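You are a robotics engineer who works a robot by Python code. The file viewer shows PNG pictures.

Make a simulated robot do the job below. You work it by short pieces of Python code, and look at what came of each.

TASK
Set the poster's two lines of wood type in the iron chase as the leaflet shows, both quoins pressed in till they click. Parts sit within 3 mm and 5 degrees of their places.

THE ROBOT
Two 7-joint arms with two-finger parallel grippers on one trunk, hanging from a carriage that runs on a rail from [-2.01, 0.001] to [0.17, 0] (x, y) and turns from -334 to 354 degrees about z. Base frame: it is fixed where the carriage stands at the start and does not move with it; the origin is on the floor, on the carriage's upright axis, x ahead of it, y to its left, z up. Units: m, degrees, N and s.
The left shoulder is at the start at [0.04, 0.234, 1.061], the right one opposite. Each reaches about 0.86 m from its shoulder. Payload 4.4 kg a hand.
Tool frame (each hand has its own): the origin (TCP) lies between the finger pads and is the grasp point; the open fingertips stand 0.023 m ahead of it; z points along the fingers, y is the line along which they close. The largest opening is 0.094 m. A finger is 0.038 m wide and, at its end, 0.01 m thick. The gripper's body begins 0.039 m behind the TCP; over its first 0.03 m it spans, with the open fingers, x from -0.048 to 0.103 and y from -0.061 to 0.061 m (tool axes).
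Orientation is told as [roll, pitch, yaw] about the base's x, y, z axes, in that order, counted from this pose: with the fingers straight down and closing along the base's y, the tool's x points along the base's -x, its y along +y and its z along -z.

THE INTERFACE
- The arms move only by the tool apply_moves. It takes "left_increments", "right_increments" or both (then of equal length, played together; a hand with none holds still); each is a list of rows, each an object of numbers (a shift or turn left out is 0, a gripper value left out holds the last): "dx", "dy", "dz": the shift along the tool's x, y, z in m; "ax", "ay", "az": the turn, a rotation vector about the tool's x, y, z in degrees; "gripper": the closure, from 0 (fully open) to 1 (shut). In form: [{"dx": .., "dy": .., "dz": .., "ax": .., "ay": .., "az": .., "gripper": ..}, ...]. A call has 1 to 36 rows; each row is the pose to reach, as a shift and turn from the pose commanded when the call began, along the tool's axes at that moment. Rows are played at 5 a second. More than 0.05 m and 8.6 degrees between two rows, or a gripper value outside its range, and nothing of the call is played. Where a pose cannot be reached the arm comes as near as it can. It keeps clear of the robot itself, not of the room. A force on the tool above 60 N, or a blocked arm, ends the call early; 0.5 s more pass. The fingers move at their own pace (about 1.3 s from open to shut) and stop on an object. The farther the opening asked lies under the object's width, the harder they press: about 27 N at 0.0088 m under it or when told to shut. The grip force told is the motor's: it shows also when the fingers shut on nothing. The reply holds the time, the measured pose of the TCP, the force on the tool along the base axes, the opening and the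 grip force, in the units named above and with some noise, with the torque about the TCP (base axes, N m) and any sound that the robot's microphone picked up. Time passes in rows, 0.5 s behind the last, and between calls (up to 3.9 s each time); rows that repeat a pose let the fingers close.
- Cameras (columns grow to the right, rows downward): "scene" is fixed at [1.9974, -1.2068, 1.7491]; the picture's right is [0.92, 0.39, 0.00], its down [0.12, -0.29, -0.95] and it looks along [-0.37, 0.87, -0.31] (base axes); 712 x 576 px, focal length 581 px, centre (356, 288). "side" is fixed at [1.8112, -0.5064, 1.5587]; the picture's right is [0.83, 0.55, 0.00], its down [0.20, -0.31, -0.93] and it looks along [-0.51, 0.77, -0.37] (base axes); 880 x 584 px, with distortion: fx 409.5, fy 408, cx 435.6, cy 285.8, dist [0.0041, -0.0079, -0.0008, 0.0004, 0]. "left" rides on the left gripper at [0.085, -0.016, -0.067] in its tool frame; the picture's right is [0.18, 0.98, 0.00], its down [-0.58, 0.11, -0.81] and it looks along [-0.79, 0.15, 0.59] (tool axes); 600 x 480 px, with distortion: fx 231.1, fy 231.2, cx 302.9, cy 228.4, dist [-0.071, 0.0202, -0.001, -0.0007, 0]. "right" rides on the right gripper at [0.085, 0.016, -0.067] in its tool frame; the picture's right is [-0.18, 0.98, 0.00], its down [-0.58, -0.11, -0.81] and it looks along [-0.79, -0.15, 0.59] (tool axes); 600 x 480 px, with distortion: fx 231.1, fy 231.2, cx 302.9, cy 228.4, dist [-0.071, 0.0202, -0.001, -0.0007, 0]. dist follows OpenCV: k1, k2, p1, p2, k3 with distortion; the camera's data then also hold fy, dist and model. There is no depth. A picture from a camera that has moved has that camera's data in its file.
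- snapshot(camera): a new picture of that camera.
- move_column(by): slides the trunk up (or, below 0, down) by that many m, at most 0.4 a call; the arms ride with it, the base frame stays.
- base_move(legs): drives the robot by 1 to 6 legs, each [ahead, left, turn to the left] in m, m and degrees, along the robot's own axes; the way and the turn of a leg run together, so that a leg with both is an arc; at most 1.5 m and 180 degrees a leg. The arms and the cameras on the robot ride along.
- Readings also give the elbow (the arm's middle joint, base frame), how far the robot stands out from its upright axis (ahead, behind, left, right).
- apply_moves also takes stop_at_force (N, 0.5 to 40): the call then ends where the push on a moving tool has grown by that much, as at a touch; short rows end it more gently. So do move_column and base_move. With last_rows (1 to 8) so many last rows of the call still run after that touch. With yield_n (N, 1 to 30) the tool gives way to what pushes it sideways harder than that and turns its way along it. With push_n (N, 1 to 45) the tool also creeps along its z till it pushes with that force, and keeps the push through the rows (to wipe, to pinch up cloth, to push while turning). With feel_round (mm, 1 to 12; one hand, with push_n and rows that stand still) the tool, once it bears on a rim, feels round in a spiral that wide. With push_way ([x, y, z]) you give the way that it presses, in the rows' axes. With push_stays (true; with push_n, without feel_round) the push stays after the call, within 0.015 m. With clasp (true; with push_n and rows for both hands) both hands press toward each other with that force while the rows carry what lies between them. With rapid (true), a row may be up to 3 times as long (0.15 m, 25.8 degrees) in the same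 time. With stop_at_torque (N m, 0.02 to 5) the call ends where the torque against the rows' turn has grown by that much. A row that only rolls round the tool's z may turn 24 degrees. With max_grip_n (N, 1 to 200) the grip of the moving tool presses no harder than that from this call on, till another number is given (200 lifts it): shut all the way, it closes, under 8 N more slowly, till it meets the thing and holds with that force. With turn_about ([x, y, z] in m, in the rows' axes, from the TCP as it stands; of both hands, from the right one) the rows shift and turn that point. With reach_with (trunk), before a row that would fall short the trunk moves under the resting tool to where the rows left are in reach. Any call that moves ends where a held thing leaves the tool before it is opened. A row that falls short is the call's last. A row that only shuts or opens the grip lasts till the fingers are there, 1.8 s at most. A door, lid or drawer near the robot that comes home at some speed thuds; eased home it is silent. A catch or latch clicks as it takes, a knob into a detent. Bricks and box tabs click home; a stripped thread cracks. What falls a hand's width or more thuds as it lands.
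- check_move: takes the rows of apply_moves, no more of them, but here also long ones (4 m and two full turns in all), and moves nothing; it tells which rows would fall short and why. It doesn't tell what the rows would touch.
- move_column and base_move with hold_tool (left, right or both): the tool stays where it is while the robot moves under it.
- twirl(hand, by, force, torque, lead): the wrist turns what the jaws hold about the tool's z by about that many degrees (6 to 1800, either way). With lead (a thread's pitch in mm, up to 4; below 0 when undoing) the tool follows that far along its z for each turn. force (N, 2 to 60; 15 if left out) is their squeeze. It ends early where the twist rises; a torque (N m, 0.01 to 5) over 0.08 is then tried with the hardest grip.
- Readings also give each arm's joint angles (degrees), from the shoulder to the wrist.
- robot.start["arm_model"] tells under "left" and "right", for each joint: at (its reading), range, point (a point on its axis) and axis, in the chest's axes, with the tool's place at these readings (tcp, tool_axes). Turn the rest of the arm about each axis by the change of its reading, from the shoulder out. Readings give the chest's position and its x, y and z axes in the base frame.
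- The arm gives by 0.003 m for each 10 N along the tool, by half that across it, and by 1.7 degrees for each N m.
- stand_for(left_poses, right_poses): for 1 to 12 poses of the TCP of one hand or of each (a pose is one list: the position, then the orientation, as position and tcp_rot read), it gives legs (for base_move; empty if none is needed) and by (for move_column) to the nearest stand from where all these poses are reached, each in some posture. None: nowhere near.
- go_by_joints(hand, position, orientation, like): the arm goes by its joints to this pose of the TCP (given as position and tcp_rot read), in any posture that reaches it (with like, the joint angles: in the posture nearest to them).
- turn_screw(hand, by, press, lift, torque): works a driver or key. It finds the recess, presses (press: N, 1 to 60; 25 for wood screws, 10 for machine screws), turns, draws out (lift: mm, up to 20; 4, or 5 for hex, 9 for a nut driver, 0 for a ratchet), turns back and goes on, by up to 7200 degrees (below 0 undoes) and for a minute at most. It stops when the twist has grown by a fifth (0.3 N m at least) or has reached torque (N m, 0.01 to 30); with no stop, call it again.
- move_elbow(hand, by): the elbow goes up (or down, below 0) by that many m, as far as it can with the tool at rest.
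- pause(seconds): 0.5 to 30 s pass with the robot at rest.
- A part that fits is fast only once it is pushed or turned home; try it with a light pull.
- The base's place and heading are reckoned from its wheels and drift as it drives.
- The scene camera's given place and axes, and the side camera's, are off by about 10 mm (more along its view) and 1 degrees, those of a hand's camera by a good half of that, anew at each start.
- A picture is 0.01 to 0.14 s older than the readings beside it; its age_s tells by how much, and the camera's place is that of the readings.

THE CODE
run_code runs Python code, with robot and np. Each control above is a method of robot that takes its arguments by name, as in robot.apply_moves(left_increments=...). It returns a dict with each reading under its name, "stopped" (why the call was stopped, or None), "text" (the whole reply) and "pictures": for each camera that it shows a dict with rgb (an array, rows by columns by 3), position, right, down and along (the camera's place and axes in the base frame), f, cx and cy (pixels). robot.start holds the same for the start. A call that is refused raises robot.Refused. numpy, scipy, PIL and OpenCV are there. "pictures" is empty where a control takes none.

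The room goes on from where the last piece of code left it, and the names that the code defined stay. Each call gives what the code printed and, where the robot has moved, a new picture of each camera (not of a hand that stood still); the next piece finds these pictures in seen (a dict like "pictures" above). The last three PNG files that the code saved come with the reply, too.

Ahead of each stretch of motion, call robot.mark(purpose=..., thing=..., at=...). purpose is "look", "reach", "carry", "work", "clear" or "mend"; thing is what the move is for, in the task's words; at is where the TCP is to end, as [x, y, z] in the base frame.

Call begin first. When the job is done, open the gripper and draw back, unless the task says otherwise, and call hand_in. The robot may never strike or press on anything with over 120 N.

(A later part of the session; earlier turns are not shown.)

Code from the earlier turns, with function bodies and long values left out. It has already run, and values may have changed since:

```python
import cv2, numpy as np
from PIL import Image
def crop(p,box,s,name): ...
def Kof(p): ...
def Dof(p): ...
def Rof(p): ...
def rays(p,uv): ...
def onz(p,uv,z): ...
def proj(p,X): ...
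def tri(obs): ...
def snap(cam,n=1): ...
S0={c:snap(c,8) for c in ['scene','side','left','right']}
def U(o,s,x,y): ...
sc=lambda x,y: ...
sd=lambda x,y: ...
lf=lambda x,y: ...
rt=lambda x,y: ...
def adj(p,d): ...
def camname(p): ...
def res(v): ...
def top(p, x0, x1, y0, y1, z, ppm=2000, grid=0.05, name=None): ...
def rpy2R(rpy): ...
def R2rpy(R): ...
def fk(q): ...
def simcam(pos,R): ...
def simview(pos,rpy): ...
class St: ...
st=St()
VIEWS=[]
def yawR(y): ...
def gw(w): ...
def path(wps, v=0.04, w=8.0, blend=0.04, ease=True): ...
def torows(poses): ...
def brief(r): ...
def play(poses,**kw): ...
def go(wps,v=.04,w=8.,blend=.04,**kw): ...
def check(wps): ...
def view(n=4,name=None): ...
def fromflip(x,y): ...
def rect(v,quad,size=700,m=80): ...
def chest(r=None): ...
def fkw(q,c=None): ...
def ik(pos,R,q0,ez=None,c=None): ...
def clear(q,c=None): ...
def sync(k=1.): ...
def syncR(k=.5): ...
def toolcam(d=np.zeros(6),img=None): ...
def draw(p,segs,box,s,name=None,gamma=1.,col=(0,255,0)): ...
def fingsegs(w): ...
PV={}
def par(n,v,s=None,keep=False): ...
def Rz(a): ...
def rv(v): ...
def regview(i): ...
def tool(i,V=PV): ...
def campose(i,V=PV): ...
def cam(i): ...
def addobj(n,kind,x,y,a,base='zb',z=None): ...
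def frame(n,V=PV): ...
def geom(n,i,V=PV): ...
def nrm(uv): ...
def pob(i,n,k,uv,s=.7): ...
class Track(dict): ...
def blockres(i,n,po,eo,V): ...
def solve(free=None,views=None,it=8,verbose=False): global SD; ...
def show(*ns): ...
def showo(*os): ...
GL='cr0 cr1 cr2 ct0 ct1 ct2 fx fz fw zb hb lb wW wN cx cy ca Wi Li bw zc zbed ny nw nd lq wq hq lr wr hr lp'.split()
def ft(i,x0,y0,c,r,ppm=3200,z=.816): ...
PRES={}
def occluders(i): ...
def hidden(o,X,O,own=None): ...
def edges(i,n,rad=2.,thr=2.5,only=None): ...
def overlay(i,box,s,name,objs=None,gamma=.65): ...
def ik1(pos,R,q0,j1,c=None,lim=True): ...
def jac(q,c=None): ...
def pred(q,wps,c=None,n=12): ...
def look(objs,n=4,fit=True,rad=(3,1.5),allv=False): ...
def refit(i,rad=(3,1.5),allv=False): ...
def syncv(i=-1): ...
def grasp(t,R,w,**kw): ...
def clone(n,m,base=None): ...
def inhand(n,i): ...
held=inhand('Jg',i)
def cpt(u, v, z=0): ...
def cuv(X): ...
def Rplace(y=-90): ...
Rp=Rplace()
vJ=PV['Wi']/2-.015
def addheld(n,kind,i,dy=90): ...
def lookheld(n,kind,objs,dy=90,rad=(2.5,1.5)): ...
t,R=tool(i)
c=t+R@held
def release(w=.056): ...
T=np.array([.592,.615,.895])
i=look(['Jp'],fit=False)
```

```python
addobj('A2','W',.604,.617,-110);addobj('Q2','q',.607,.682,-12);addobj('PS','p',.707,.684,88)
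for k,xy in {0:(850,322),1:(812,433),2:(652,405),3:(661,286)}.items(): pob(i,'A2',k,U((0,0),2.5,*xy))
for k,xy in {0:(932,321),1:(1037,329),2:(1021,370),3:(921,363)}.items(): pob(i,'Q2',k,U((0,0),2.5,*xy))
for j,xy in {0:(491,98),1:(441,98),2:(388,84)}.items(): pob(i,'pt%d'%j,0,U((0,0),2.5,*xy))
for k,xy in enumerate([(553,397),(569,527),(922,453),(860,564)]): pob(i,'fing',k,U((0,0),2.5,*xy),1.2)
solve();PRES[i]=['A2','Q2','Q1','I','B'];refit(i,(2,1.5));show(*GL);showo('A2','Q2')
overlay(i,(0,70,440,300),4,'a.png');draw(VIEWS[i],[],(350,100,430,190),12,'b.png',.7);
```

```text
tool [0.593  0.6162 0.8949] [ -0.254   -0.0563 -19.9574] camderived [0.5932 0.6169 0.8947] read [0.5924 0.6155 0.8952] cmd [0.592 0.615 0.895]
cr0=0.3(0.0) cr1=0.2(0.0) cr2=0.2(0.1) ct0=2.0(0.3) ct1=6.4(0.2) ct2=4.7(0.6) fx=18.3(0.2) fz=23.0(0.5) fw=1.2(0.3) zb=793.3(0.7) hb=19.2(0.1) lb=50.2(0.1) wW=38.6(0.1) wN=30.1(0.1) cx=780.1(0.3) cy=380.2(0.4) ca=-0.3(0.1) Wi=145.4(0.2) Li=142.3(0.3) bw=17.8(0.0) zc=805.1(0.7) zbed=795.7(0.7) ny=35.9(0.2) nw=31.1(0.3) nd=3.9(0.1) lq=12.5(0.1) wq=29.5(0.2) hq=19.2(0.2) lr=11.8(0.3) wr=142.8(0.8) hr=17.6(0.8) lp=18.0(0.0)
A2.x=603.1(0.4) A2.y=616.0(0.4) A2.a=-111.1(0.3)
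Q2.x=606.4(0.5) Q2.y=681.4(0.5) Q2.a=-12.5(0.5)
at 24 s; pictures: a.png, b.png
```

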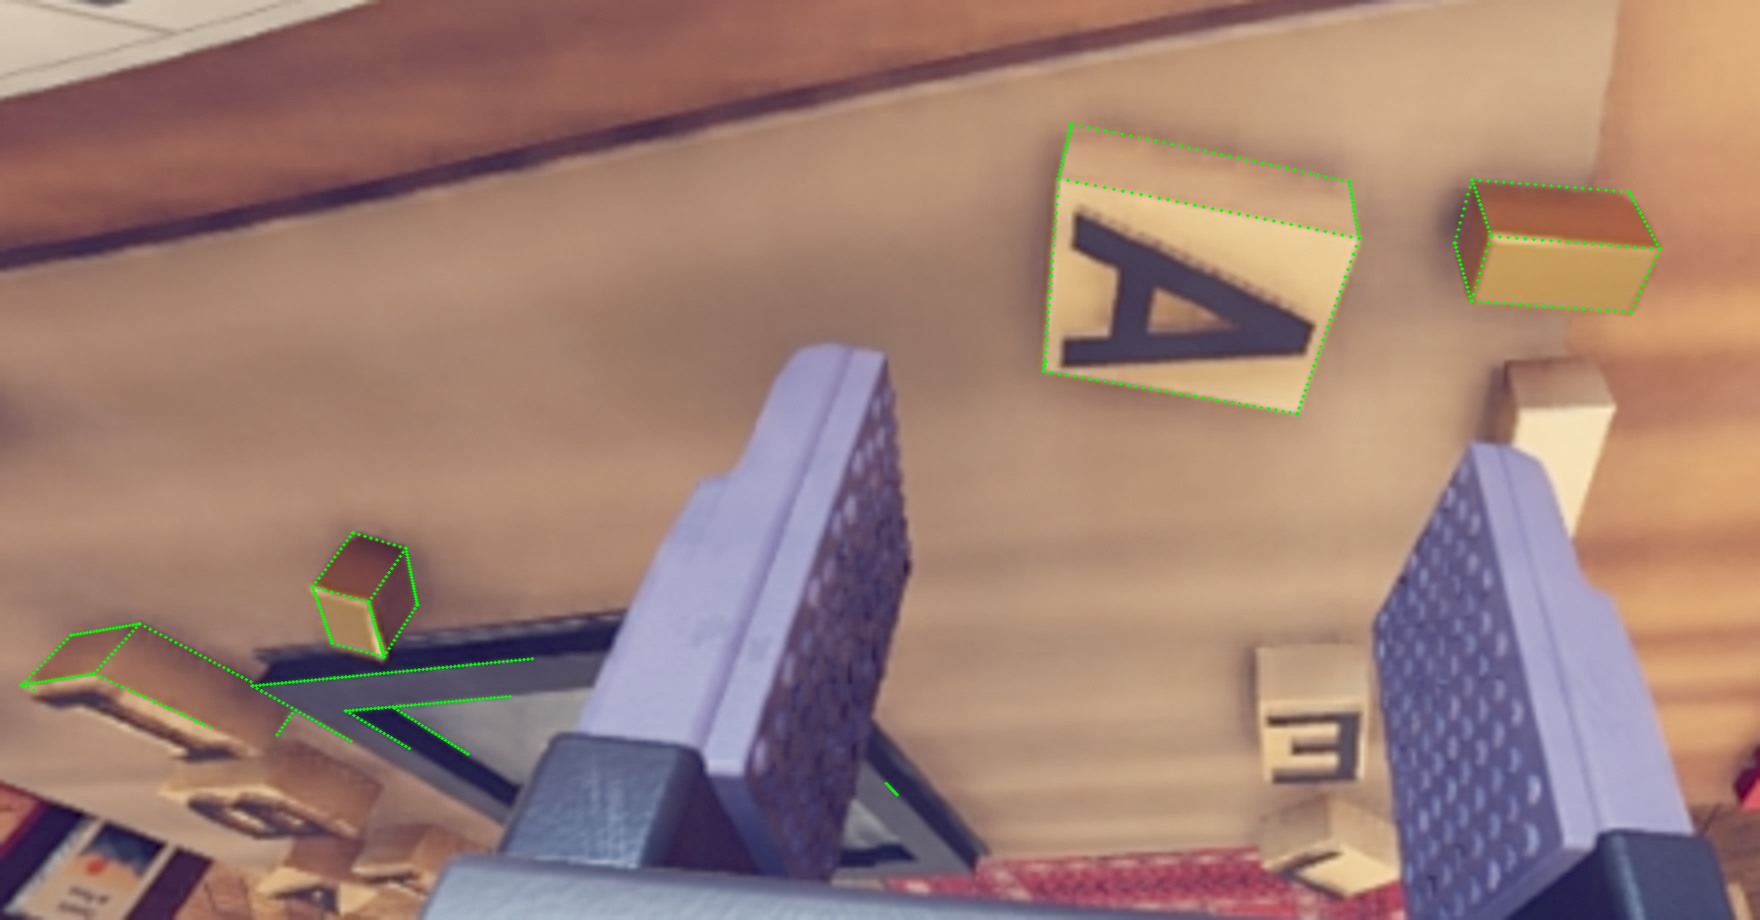

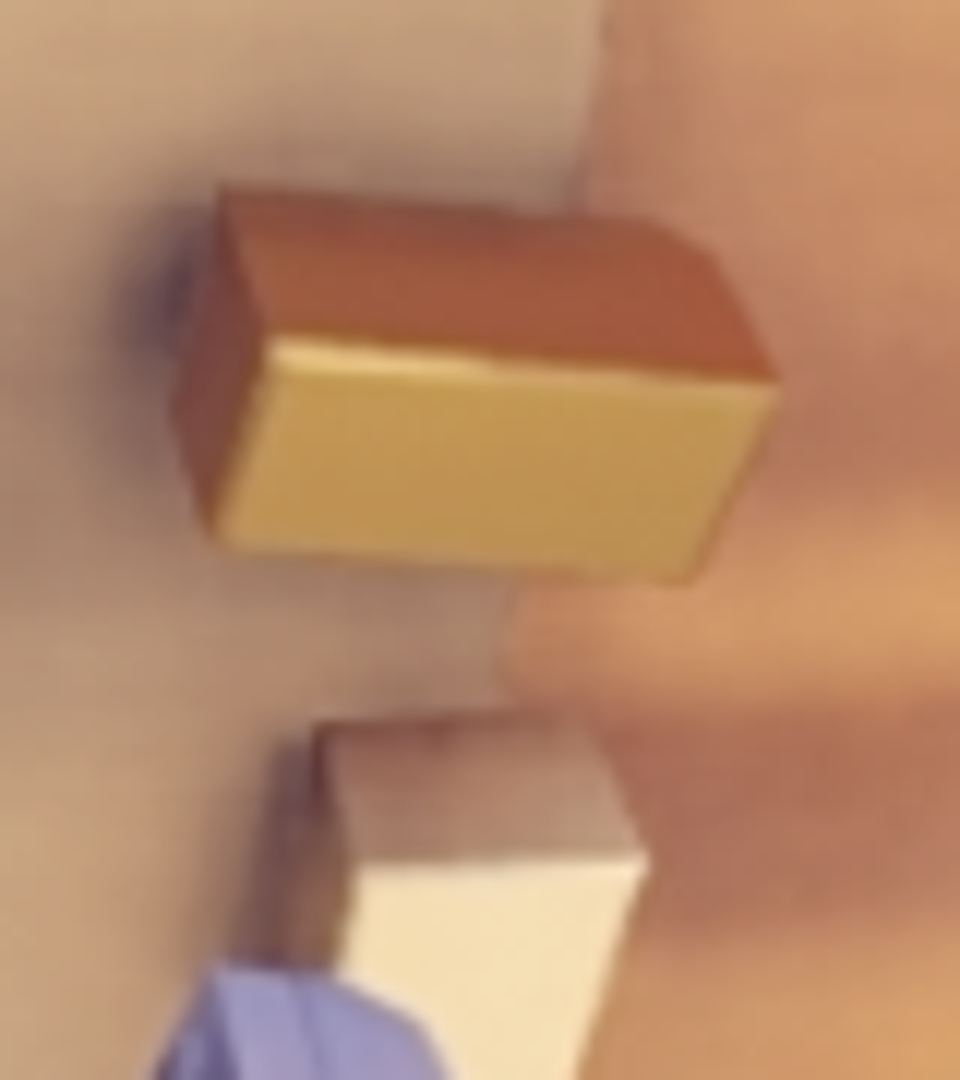

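```python
def gpose(n,py,off=0.,h=.0115):
    c,Rb,d=frame(n);return c+Rb@[0,off,0]+[0,0,h+.023],yawR(np.degrees(PV[n+'.a'])+py)
def grasp(t,R,w,wo=None,**kw):
    g=None if wo is None else gw(wo)
    ps=path([(t-R[:,2]*.022 if st.p[2]-t[2]>.035 else (t+st.p)/2,R,g),(t,R,None)],v=.016,blend=.012)
    if g is not None: ps=[(a,b,g) for a,b,_ in ps]
    ps.append((t,R,gw(max(0,w-.012))))
    return play(ps,**kw)
syncv();t,R=gpose('A2',90,-.004)
print(robot.check_move(left_increments=torows(path([(t,R,None)])))['text'])
st.thing='wood type A';robot.mark(purpose='reach',thing=st.thing,at=t.tolist())
r=grasp(t,R,.05,.059)
clone('A2','A2g');i=look(['A2g','Q2','Q1']);showo('A2','A2g','Q2');held=inhand('A2g',i)
overlay(i,(60,90,540,320),3.7,'a.png');
```

```text
every row is in reach
t 28.2 pos [0.5987, 0.6153, 0.8276] rot [-0.1, 0.2, -20.8] F [0.5, -0.9, -0.2] T [0.02, -0.03, 0.02] w 0.0488 27.3
   q [120.8, 133.7, -138.7, 71.1, 76.4, -60.6, -35.7] elbow [0.3329, 0.5163, 1.1553] chest [0.166, 0.0007, 1.3028] stopped None
   >> left joints allow a turn about the tool's z of: [130.0, -210.0]
   cmd [0.5994 0.6175 0.8278] [  0.      0.    -21.068]
view 8
tool [0.5992 0.6172 0.8273] [ -0.0708   0.1898 -20.9875] camderived [0.5986 0.6168 0.8273] read [0.5987 0.6153 0.8276] cmd [0.5994 0.6175 0.8278]
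A2.x=602.8(0.4) A2.y=615.7(0.4) A2.a=-111.0(0.3)
A2g.x=602.7(10.7) A2g.y=616.2(28.0) A2g.a=-111.0(0.4)
Q2.x=606.0(0.4) Q2.y=681.0(0.4) Q2.a=-12.5(0.3)
in hand [-0.0038  0.0003  0.0341] -89.96869882378104
at 28 s; pictures: scene, left, side, a.png
```

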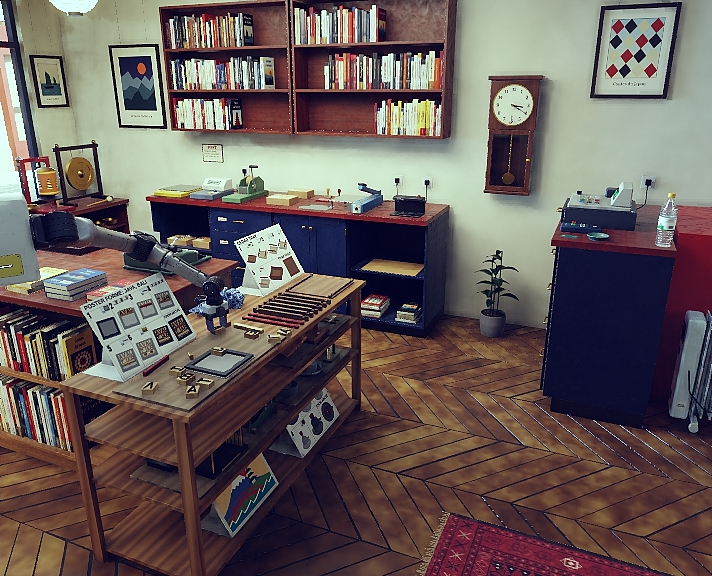

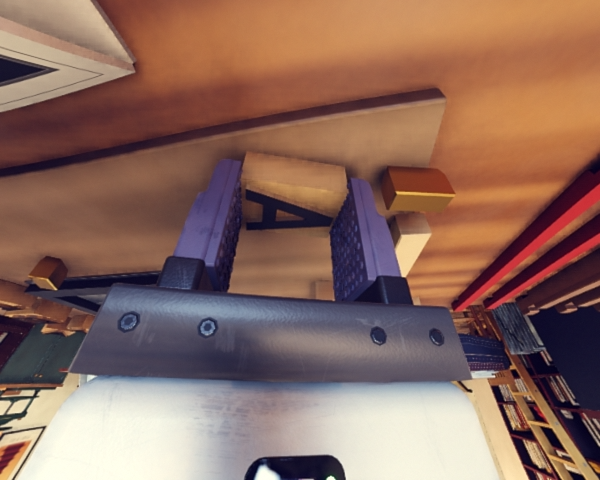

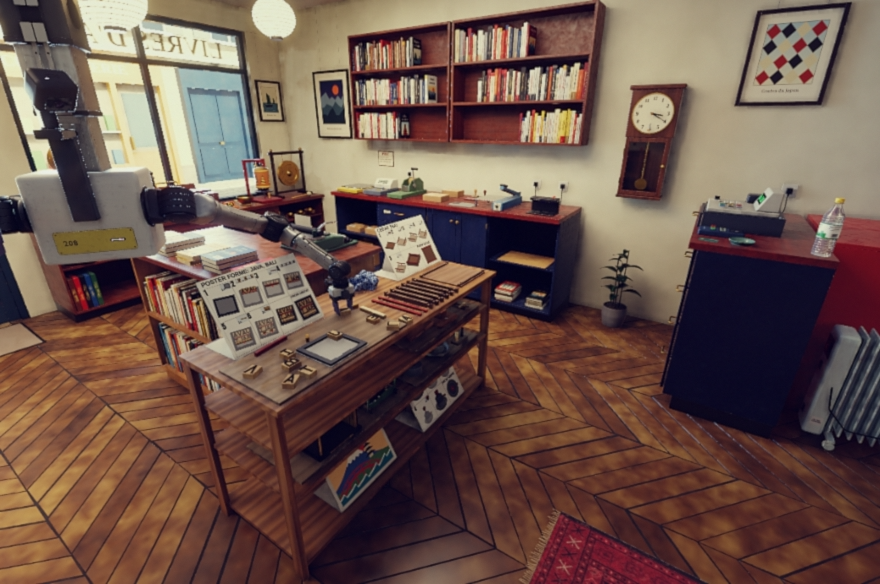

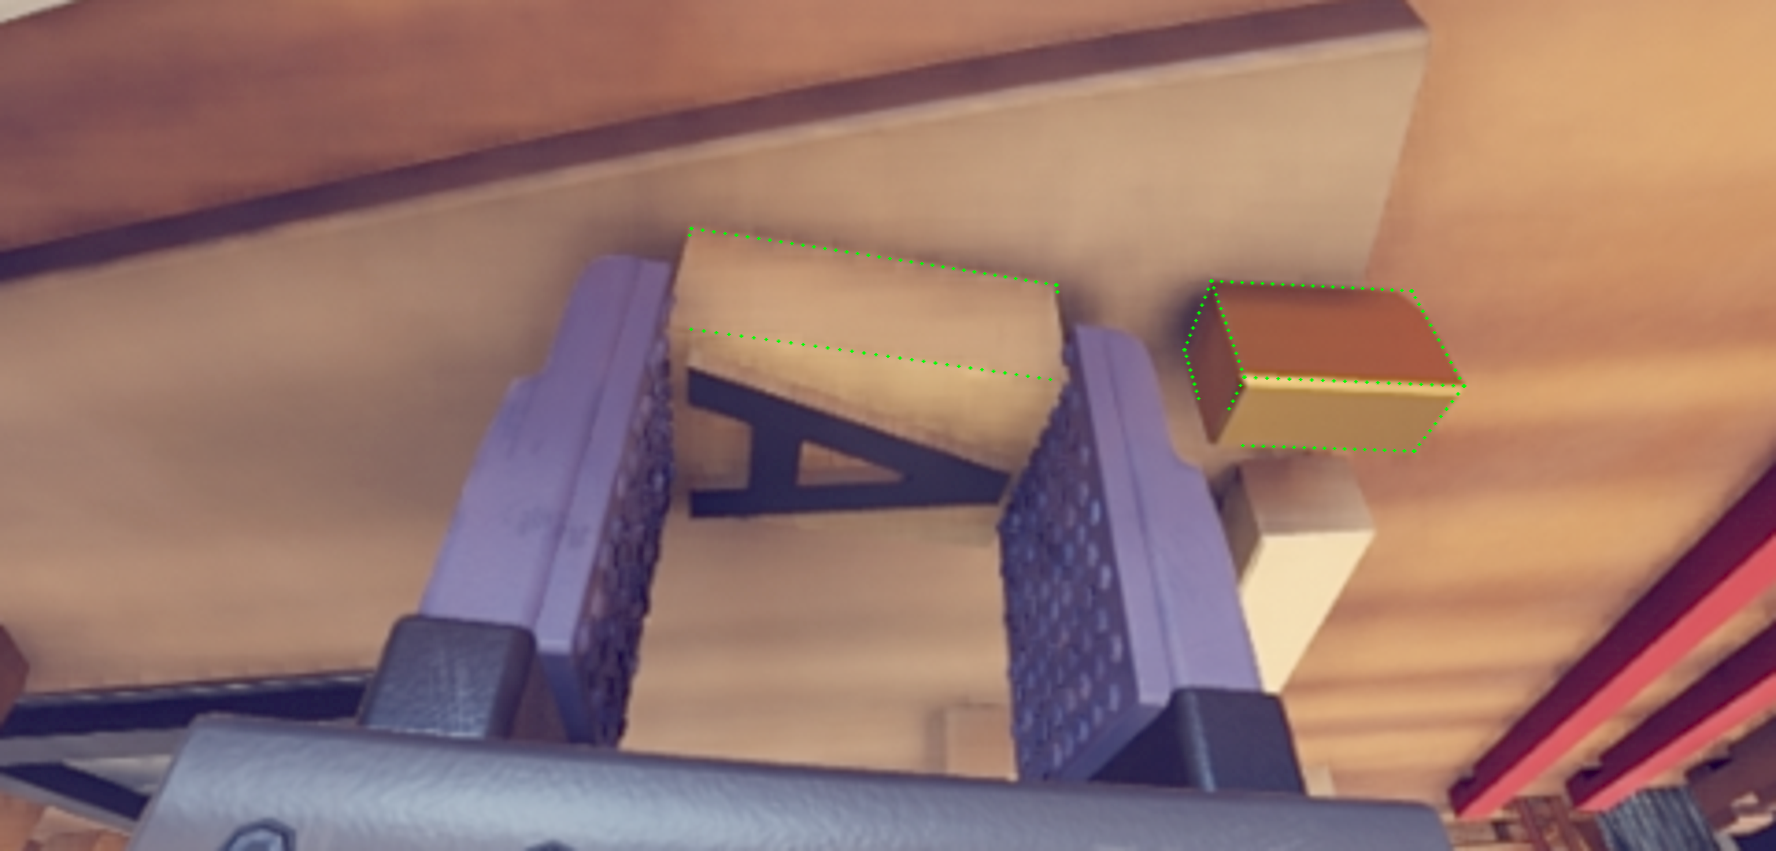

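```python
q=np.array(st.last['left_joint angles']);print(clear(q))
s1=snap('side',6);s2=snap('scene',6)
def cmp(a,b,box,s):
    A=np.array(Image.fromarray(a['rgb']).crop(box)).astype(float);B=np.array(Image.fromarray(b['rgb']).crop(box)).astype(float)
    im=np.hstack([A,B,np.clip(np.abs(A-B)*4,0,255)]).astype(np.uint8);return cv2.resize(im,None,fx=s,fy=s,interpolation=cv2.INTER_CUBIC)
Image.fromarray(np.vstack([cmp(S0['side'],s1,(185,215,345,370),3.5),cmp(S0['scene'],s2,(70,230,230,385),3.5)])).save('a.png')
for dz in (.06,.08,.1):
    qq,mc=pred(q,[(st.p+[0,0,dz],st.R)]);print(dz,qq,mc)
    for j1 in (100,90,80,60,40,20):
        q2,e=ik1(st.p+[0,0,dz],st.R,qq,j1);print('   ',np.round(q2),fkw(q2)[2][3]);qq=q2
print(pred(q,[(st.p+[0.01,-.02,.08],yawR(0)),([.735,.40,.91],yawR(90))]))
```

```text
[0.1189 0.0646 0.0919]
0.06 [ 112.   134.2 -129.4   79.5   78.1  -65.1  -32.7] [0.1224 0.0674 0.094 ]
    [ 100.  127. -134.   79.   90.  -53.  -31.] [0.3486 0.5404 1.245 ]
    [  90.  121. -137.   79.  101.  -44.  -33.] [0.3797 0.5416 1.2799]
    [  80.  116. -138.   79.  113.  -36.  -36.] [0.4117 0.5369 1.3053]
    [  60.  108. -134.   79.  138.  -26.  -50.] [0.4658 0.5199 1.3319]
    [  40.  104. -124.   79.  162.  -22.  -67.] [0.5021 0.5031 1.3404]
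    [  20.  101. -111.   79.  182.  -21.  -82.] [0.5269 0.4893 1.3418]
0.08 [ 109.4  134.6 -126.2   81.9   78.7  -66.8  -32. ] [0.1236 0.0683 0.0947]
    [ 100.  130. -130.   82.   88.  -58.  -31.] [0.334  0.5406 1.2449]
    [  90.  124. -132.   82.   97.  -49.  -31.] [0.3617 0.5435 1.2819]
    [  80.  120. -133.   82.  107.  -41.  -34.] [0.3918 0.5405 1.3105]
    [  60.  112. -130.   82.  130.  -29.  -45.] [0.4475 0.5251 1.3443]
    [  40.  107. -121.   82.  155.  -23.  -61.] [0.4895 0.5069 1.3573]
    [  20.  105. -110.   82.  178.  -22.  -79.] [0.5203 0.4904 1.3606]
0.1 [ 107.   134.9 -123.    84.    79.5  -68.5  -31.3] [0.1247 0.0693 0.0954]
    [ 100.  132. -125.   84.   86.  -62.  -30.] [0.322  0.5405 1.2451]
    [  90.  127. -127.   84.   95.  -53.  -30.] [0.3464 0.5444 1.2838]
    [  80.  123. -128.   84.  104.  -45.  -32.] [0.3745 0.5427 1.3152]
    [  60.  115. -126.   84.  124.  -32.  -41.] [0.4306 0.5286 1.3554]
    [  40.  110. -119.   84.  149.  -25.  -57.] [0.477  0.5095 1.3732]
    [  20.  108. -108.   84.  174.  -23.  -76.] [0.5133 0.4906 1.3787]
(array([ 141.2,  126.1, -145.9,   95.7,   61.5,  -83.2,  110.7]), array([0.0841, 0.0681, 0.0942]))
at 28 s; pictures: a.png
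```

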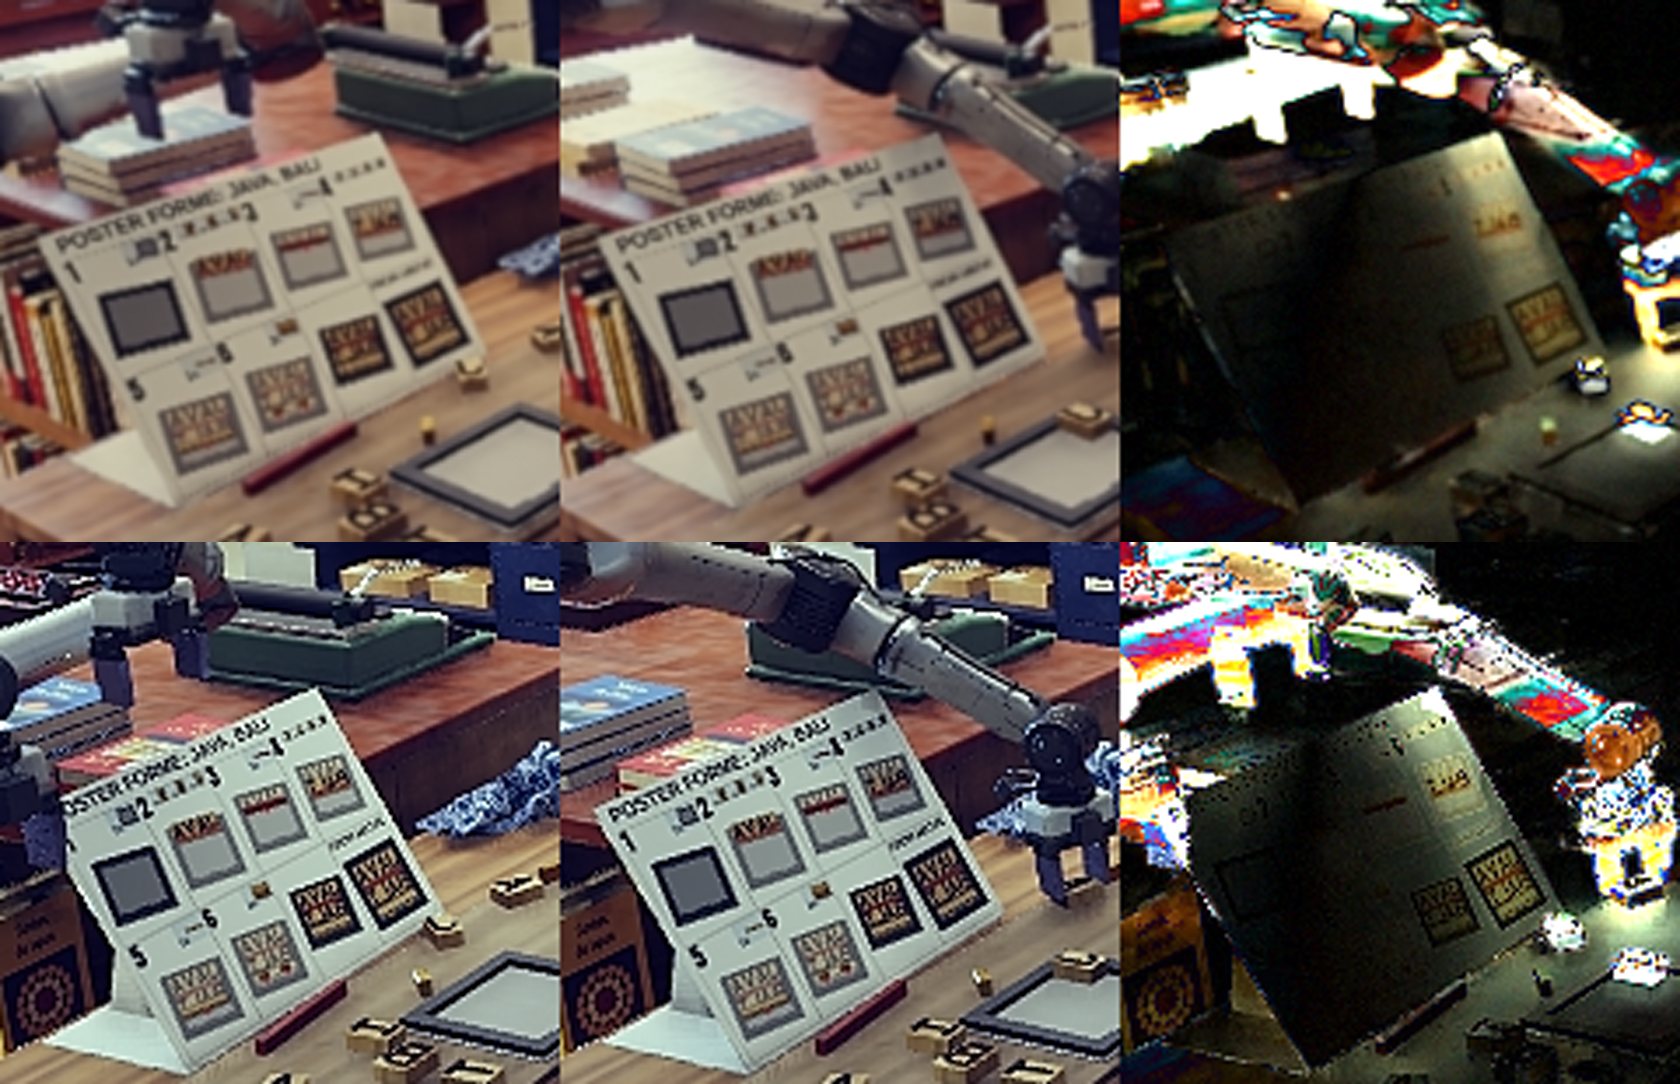

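```python
syncv()
Rp=Rplace(90);vA=PV['Wi']/2-.030-.019
Th=cpt(.027,vA-.003,.062)-Rp@held
q1,_=pred(q,[(st.p+[0,0,.07],st.R)])
q2,e=ik1(Th,Rp,[55,91,-114,84,101,-32,110],55);print(q2,e,fkw(q2)[2][3])
for u in np.linspace(0,1,9):
    qq=q1*(1-u)+q2*u;t,R,pp=fkw(qq);print(t,R2rpy(R),clear(qq))
```

```text
[  55.       95.9361 -104.6626   93.778    90.8092  -40.4024  121.8814] 9.771163273616302e-11 [0.5405 0.4831 1.3012]
[0.599  0.6175 0.8973] [ -0.0685   0.2204 -20.9765] [0.1638 0.1038 0.1227]
[0.6304 0.6215 0.931 ] [ 4.0324 -1.2027 -6.6967] [0.1892 0.1449 0.1642]
[0.6626 0.6128 0.9559] [ 6.0652 -4.1388  6.8859] [0.2146 0.1815 0.1996]
[0.6931 0.593  0.9704] [ 5.8269 -7.1808 20.1338] [0.2383 0.213  0.2284]
[0.7193 0.5638 0.9737] [ 3.7887 -9.106  33.4462] [0.2545 0.2384 0.2501]
[0.7386 0.5276 0.966 ] [ 0.9643 -9.1372 47.0028] [0.258  0.2575 0.2616]
[0.7488 0.4864 0.9484] [-1.342  -7.1418 60.8056] [0.2579 0.2699 0.2601]
[0.7483 0.4423 0.9228] [-1.9206 -3.6992 74.9462] [0.2561 0.2756 0.2453]
[0.736  0.3972 0.8916] [-0.    -0.    89.751] [0.2524 0.2745 0.2173]
at 28 s; pictures: none, as the robot has not moved
```

```python
robot.mark(purpose='carry',thing=st.thing,at=(cpt(.026,vA,0)-Rp@held).tolist())
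r=go([(st.p+[0,0,.07],None,None)],v=.03)
def gbj(t,R,like):
    r=robot.go_by_joints(hand='left',position=[float(x) for x in t],orientation=[float(x) for x in R2rpy(R)],like=[float(x) for x in like]);st.last=r;st.p=np.array(t);st.R=R;brief(r);return r
r=gbj(Th,Rp,q2)
i=lookheld('h','W',['Jp'],-90);showo('Jp');print(cuv(frame('Jp')[0]));show(*GL)
overlay(i,(0,0,600,320),3,'a.png');
```

```text
t 29.4 pos [0.5972, 0.617, 0.8976] rot [-0.1, 0.2, -20.8] F [-0.7, 0.6, -0.8] T [-0.02, -0.01, 0.01] w 0.0382 0.1
   q [110.4, 134.6, -127.4, 81.2, 78.3, -66.3, -31.9] elbow [0.3152, 0.5294, 1.2016] chest [0.1665, 0.0009, 1.3013] stopped stopped in row 4 (left hand): the held thing left the tool; the commanded pose is now the measured one
   >> left joints allow a turn about the tool's z of: [140.0, -210.0]
   >> stopped in row 4 (left hand): the held thing left the tool; the commanded pose is now the measured one
   cmd [0.5972 0.617  0.8976] [ -0.0708   0.1898 -20.9875]
t 33.0 pos [0.7368, 0.3977, 0.8913] rot [0.1, 0.2, 89.8] F [0.3, 0.2, -0.1] T [-0.01, 0.03, 0.0] w 0.0382 0.1
   q [53.9, 96.1, -103.5, 93.7, 91.5, -40.4, 121.4] elbow [0.5389, 0.4819, 1.3018] chest [0.1664, 0.001, 1.3012] stopped None
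view 9
tool [0.7372 0.398  0.8911] [ 0.1705  0.2509 89.8634] err [ 1.1106  0.7635 -0.4772] held uvz [27.6961 21.4898 61.6726]
Jp.x=735.5(0.5) Jp.y=437.8(0.4) Jp.a=-0.4(1.1)
[0.026  0.0577 0.    ]
cr0=0.3(0.0) cr1=0.2(0.0) cr2=0.1(0.1) ct0=1.7(0.3) ct1=6.5(0.2) ct2=4.9(0.6) fx=18.2(0.2) fz=22.9(0.5) fw=1.0(0.3) zb=793.0(0.7) hb=19.3(0.1) lb=50.2(0.1) wW=38.6(0.1) wN=30.1(0.1) cx=780.4(0.3) cy=379.9(0.3) ca=-0.2(0.1) Wi=145.4(0.2) Li=142.2(0.2) bw=17.8(0.0) zc=804.7(0.6) zbed=795.3(0.6) ny=36.0(0.1) nw=31.0(0.2) nd=3.9(0.1) lq=12.8(0.1) wq=29.5(0.1) hq=19.1(0.1) lr=11.8(0.3) wr=142.8(0.8) hr=17.6(0.8) lp=18.0(0.0)
at 33 s; pictures: scene, left, side, a.png
```

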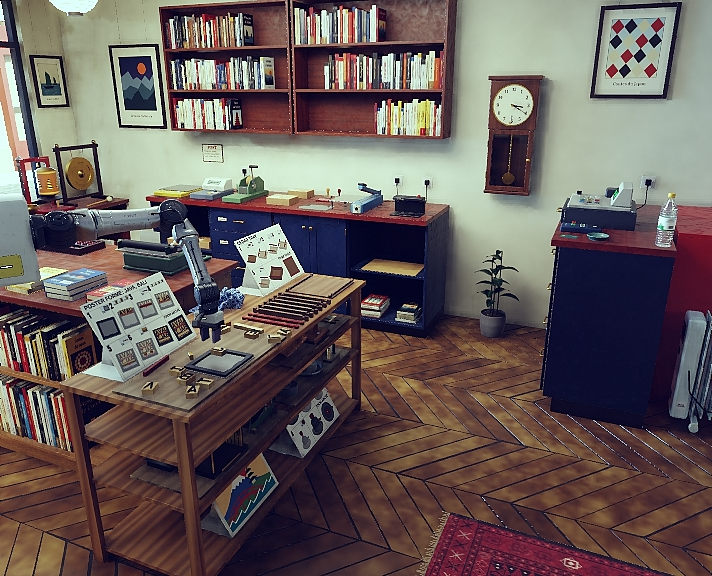

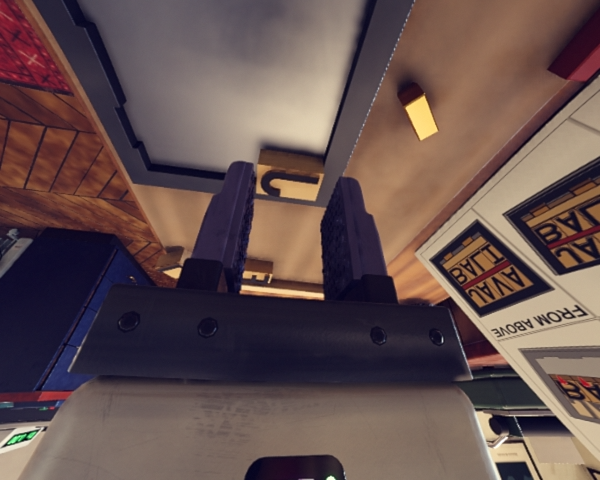

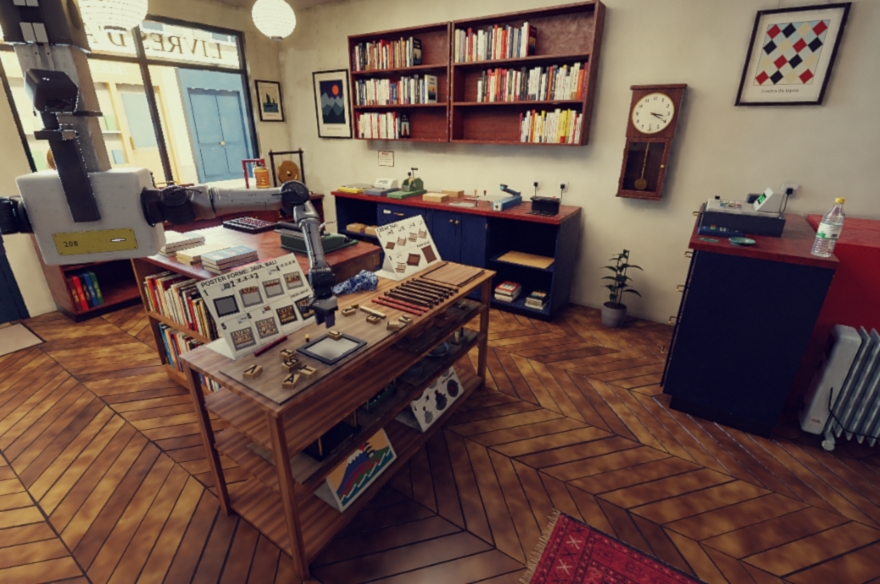

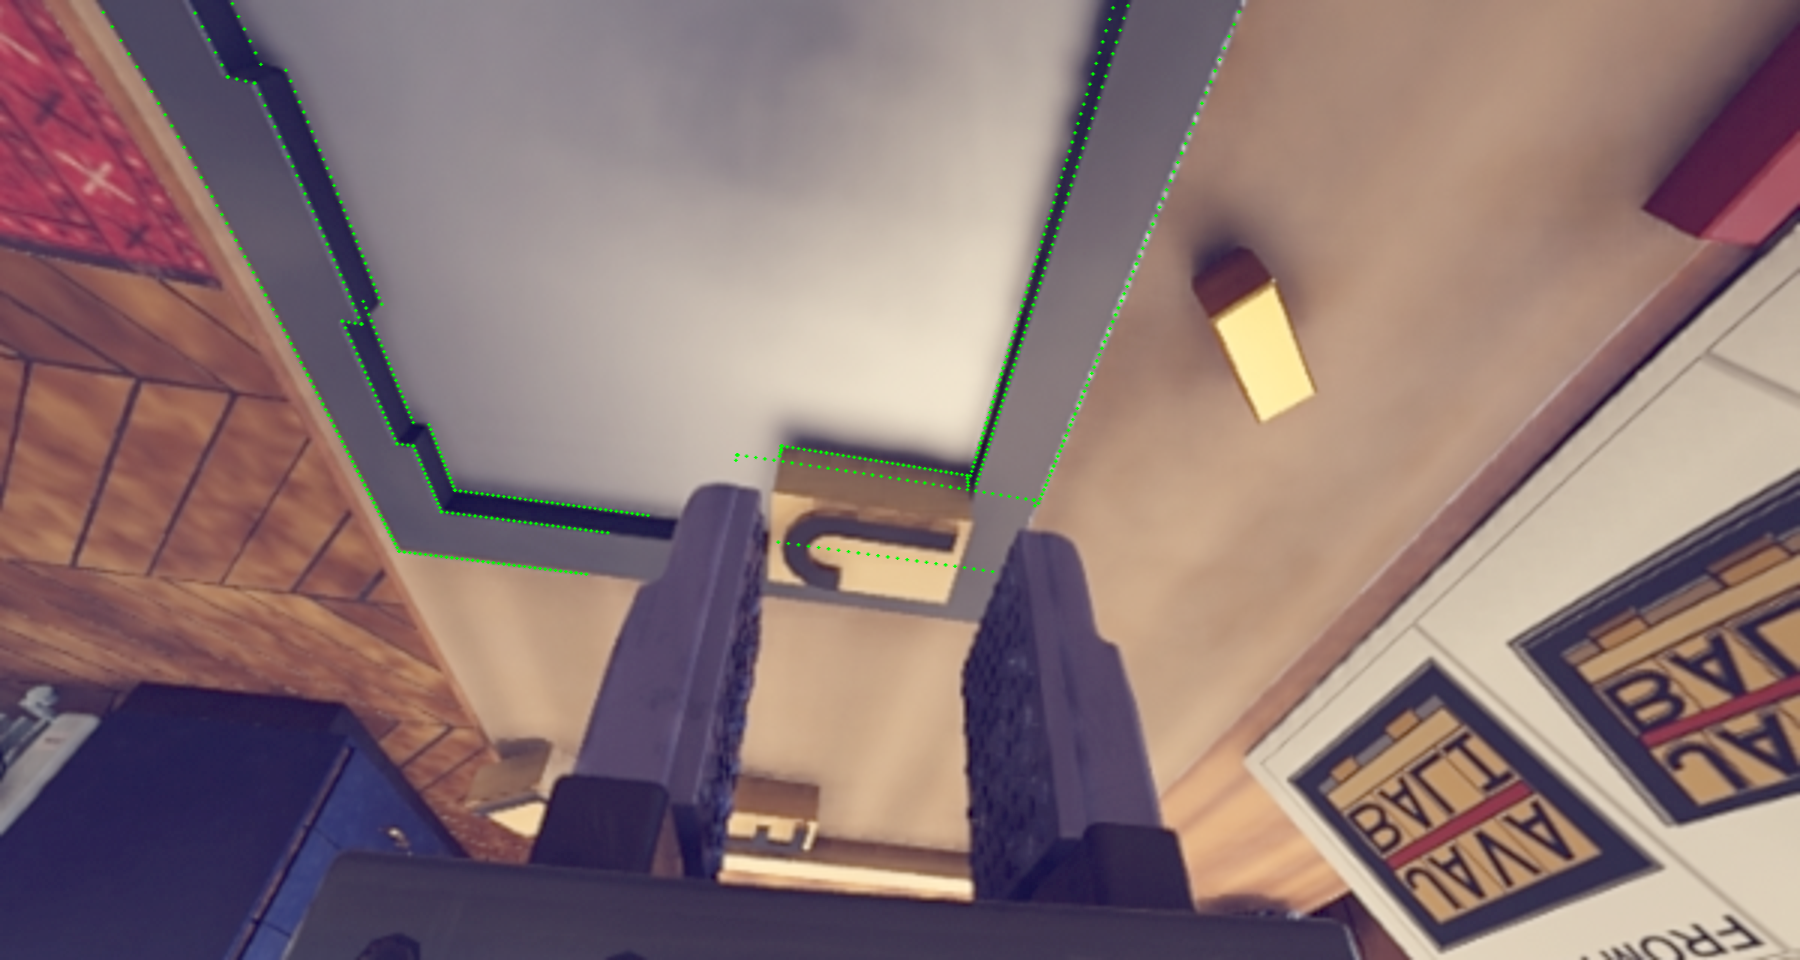

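```python
PRES[i]=['Jp','Q1','RS'];refit(i,(2,1.5));print(cuv(frame('Jp')[0]));showo('Jp','RS','Q1');show(*GL)
s1=snap('side',8);s2=snap('scene',8)
Image.fromarray(np.vstack([cmp(S0['side'],s1,(325,290,385,335),10),cmp(S0['scene'],s2,(198,308,258,353),10)])).save('a.png')
Image.fromarray(np.vstack([np.hstack([draw(VIEWS[k],[],(200,135,390,250),4.5,None,.6) for k in ks]) for ks in ((4,5),(6,8))])).save('b.png')
draw(VIEWS[i],[],(180,140,400,300),8,'c.png',.5);
```

```text
tool [0.7371 0.398  0.8908] [ 0.1296  0.2506 89.8264] camderived [0.7378 0.3977 0.8907] read [0.7368 0.3977 0.8913] cmd [0.736  0.3972 0.8916]
[0.0255 0.0579 0.    ]
Jp.x=735.2(0.3) Jp.y=437.9(0.3) Jp.a=-0.2(0.4)
RS.x=591.3(0.4) RS.y=260.8(0.4) RS.a=6.9(0.2)
Q1.x=659.2(0.3) Q1.y=369.2(0.2) Q1.a=50.5(0.3)
cr0=0.3(0.0) cr1=0.2(0.0) cr2=0.1(0.1) ct0=1.7(0.3) ct1=6.6(0.2) ct2=5.0(0.6) fx=18.2(0.2) fz=22.9(0.5) fw=1.0(0.3) zb=793.0(0.6) hb=19.3(0.1) lb=50.2(0.1) wW=38.5(0.1) wN=30.2(0.1) cx=780.4(0.3) cy=379.8(0.3) ca=-0.2(0.1) Wi=145.5(0.2) Li=142.1(0.2) bw=17.8(0.0) zc=804.5(0.6) zbed=795.2(0.6) ny=36.0(0.1) nw=31.1(0.2) nd=3.9(0.1) lq=12.4(0.1) wq=29.3(0.1) hq=19.5(0.1) lr=11.9(0.2) wr=143.4(0.6) hr=16.6(0.2) lp=18.0(0.0)
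at 33 s; pictures: a.png, b.png, c.png
```

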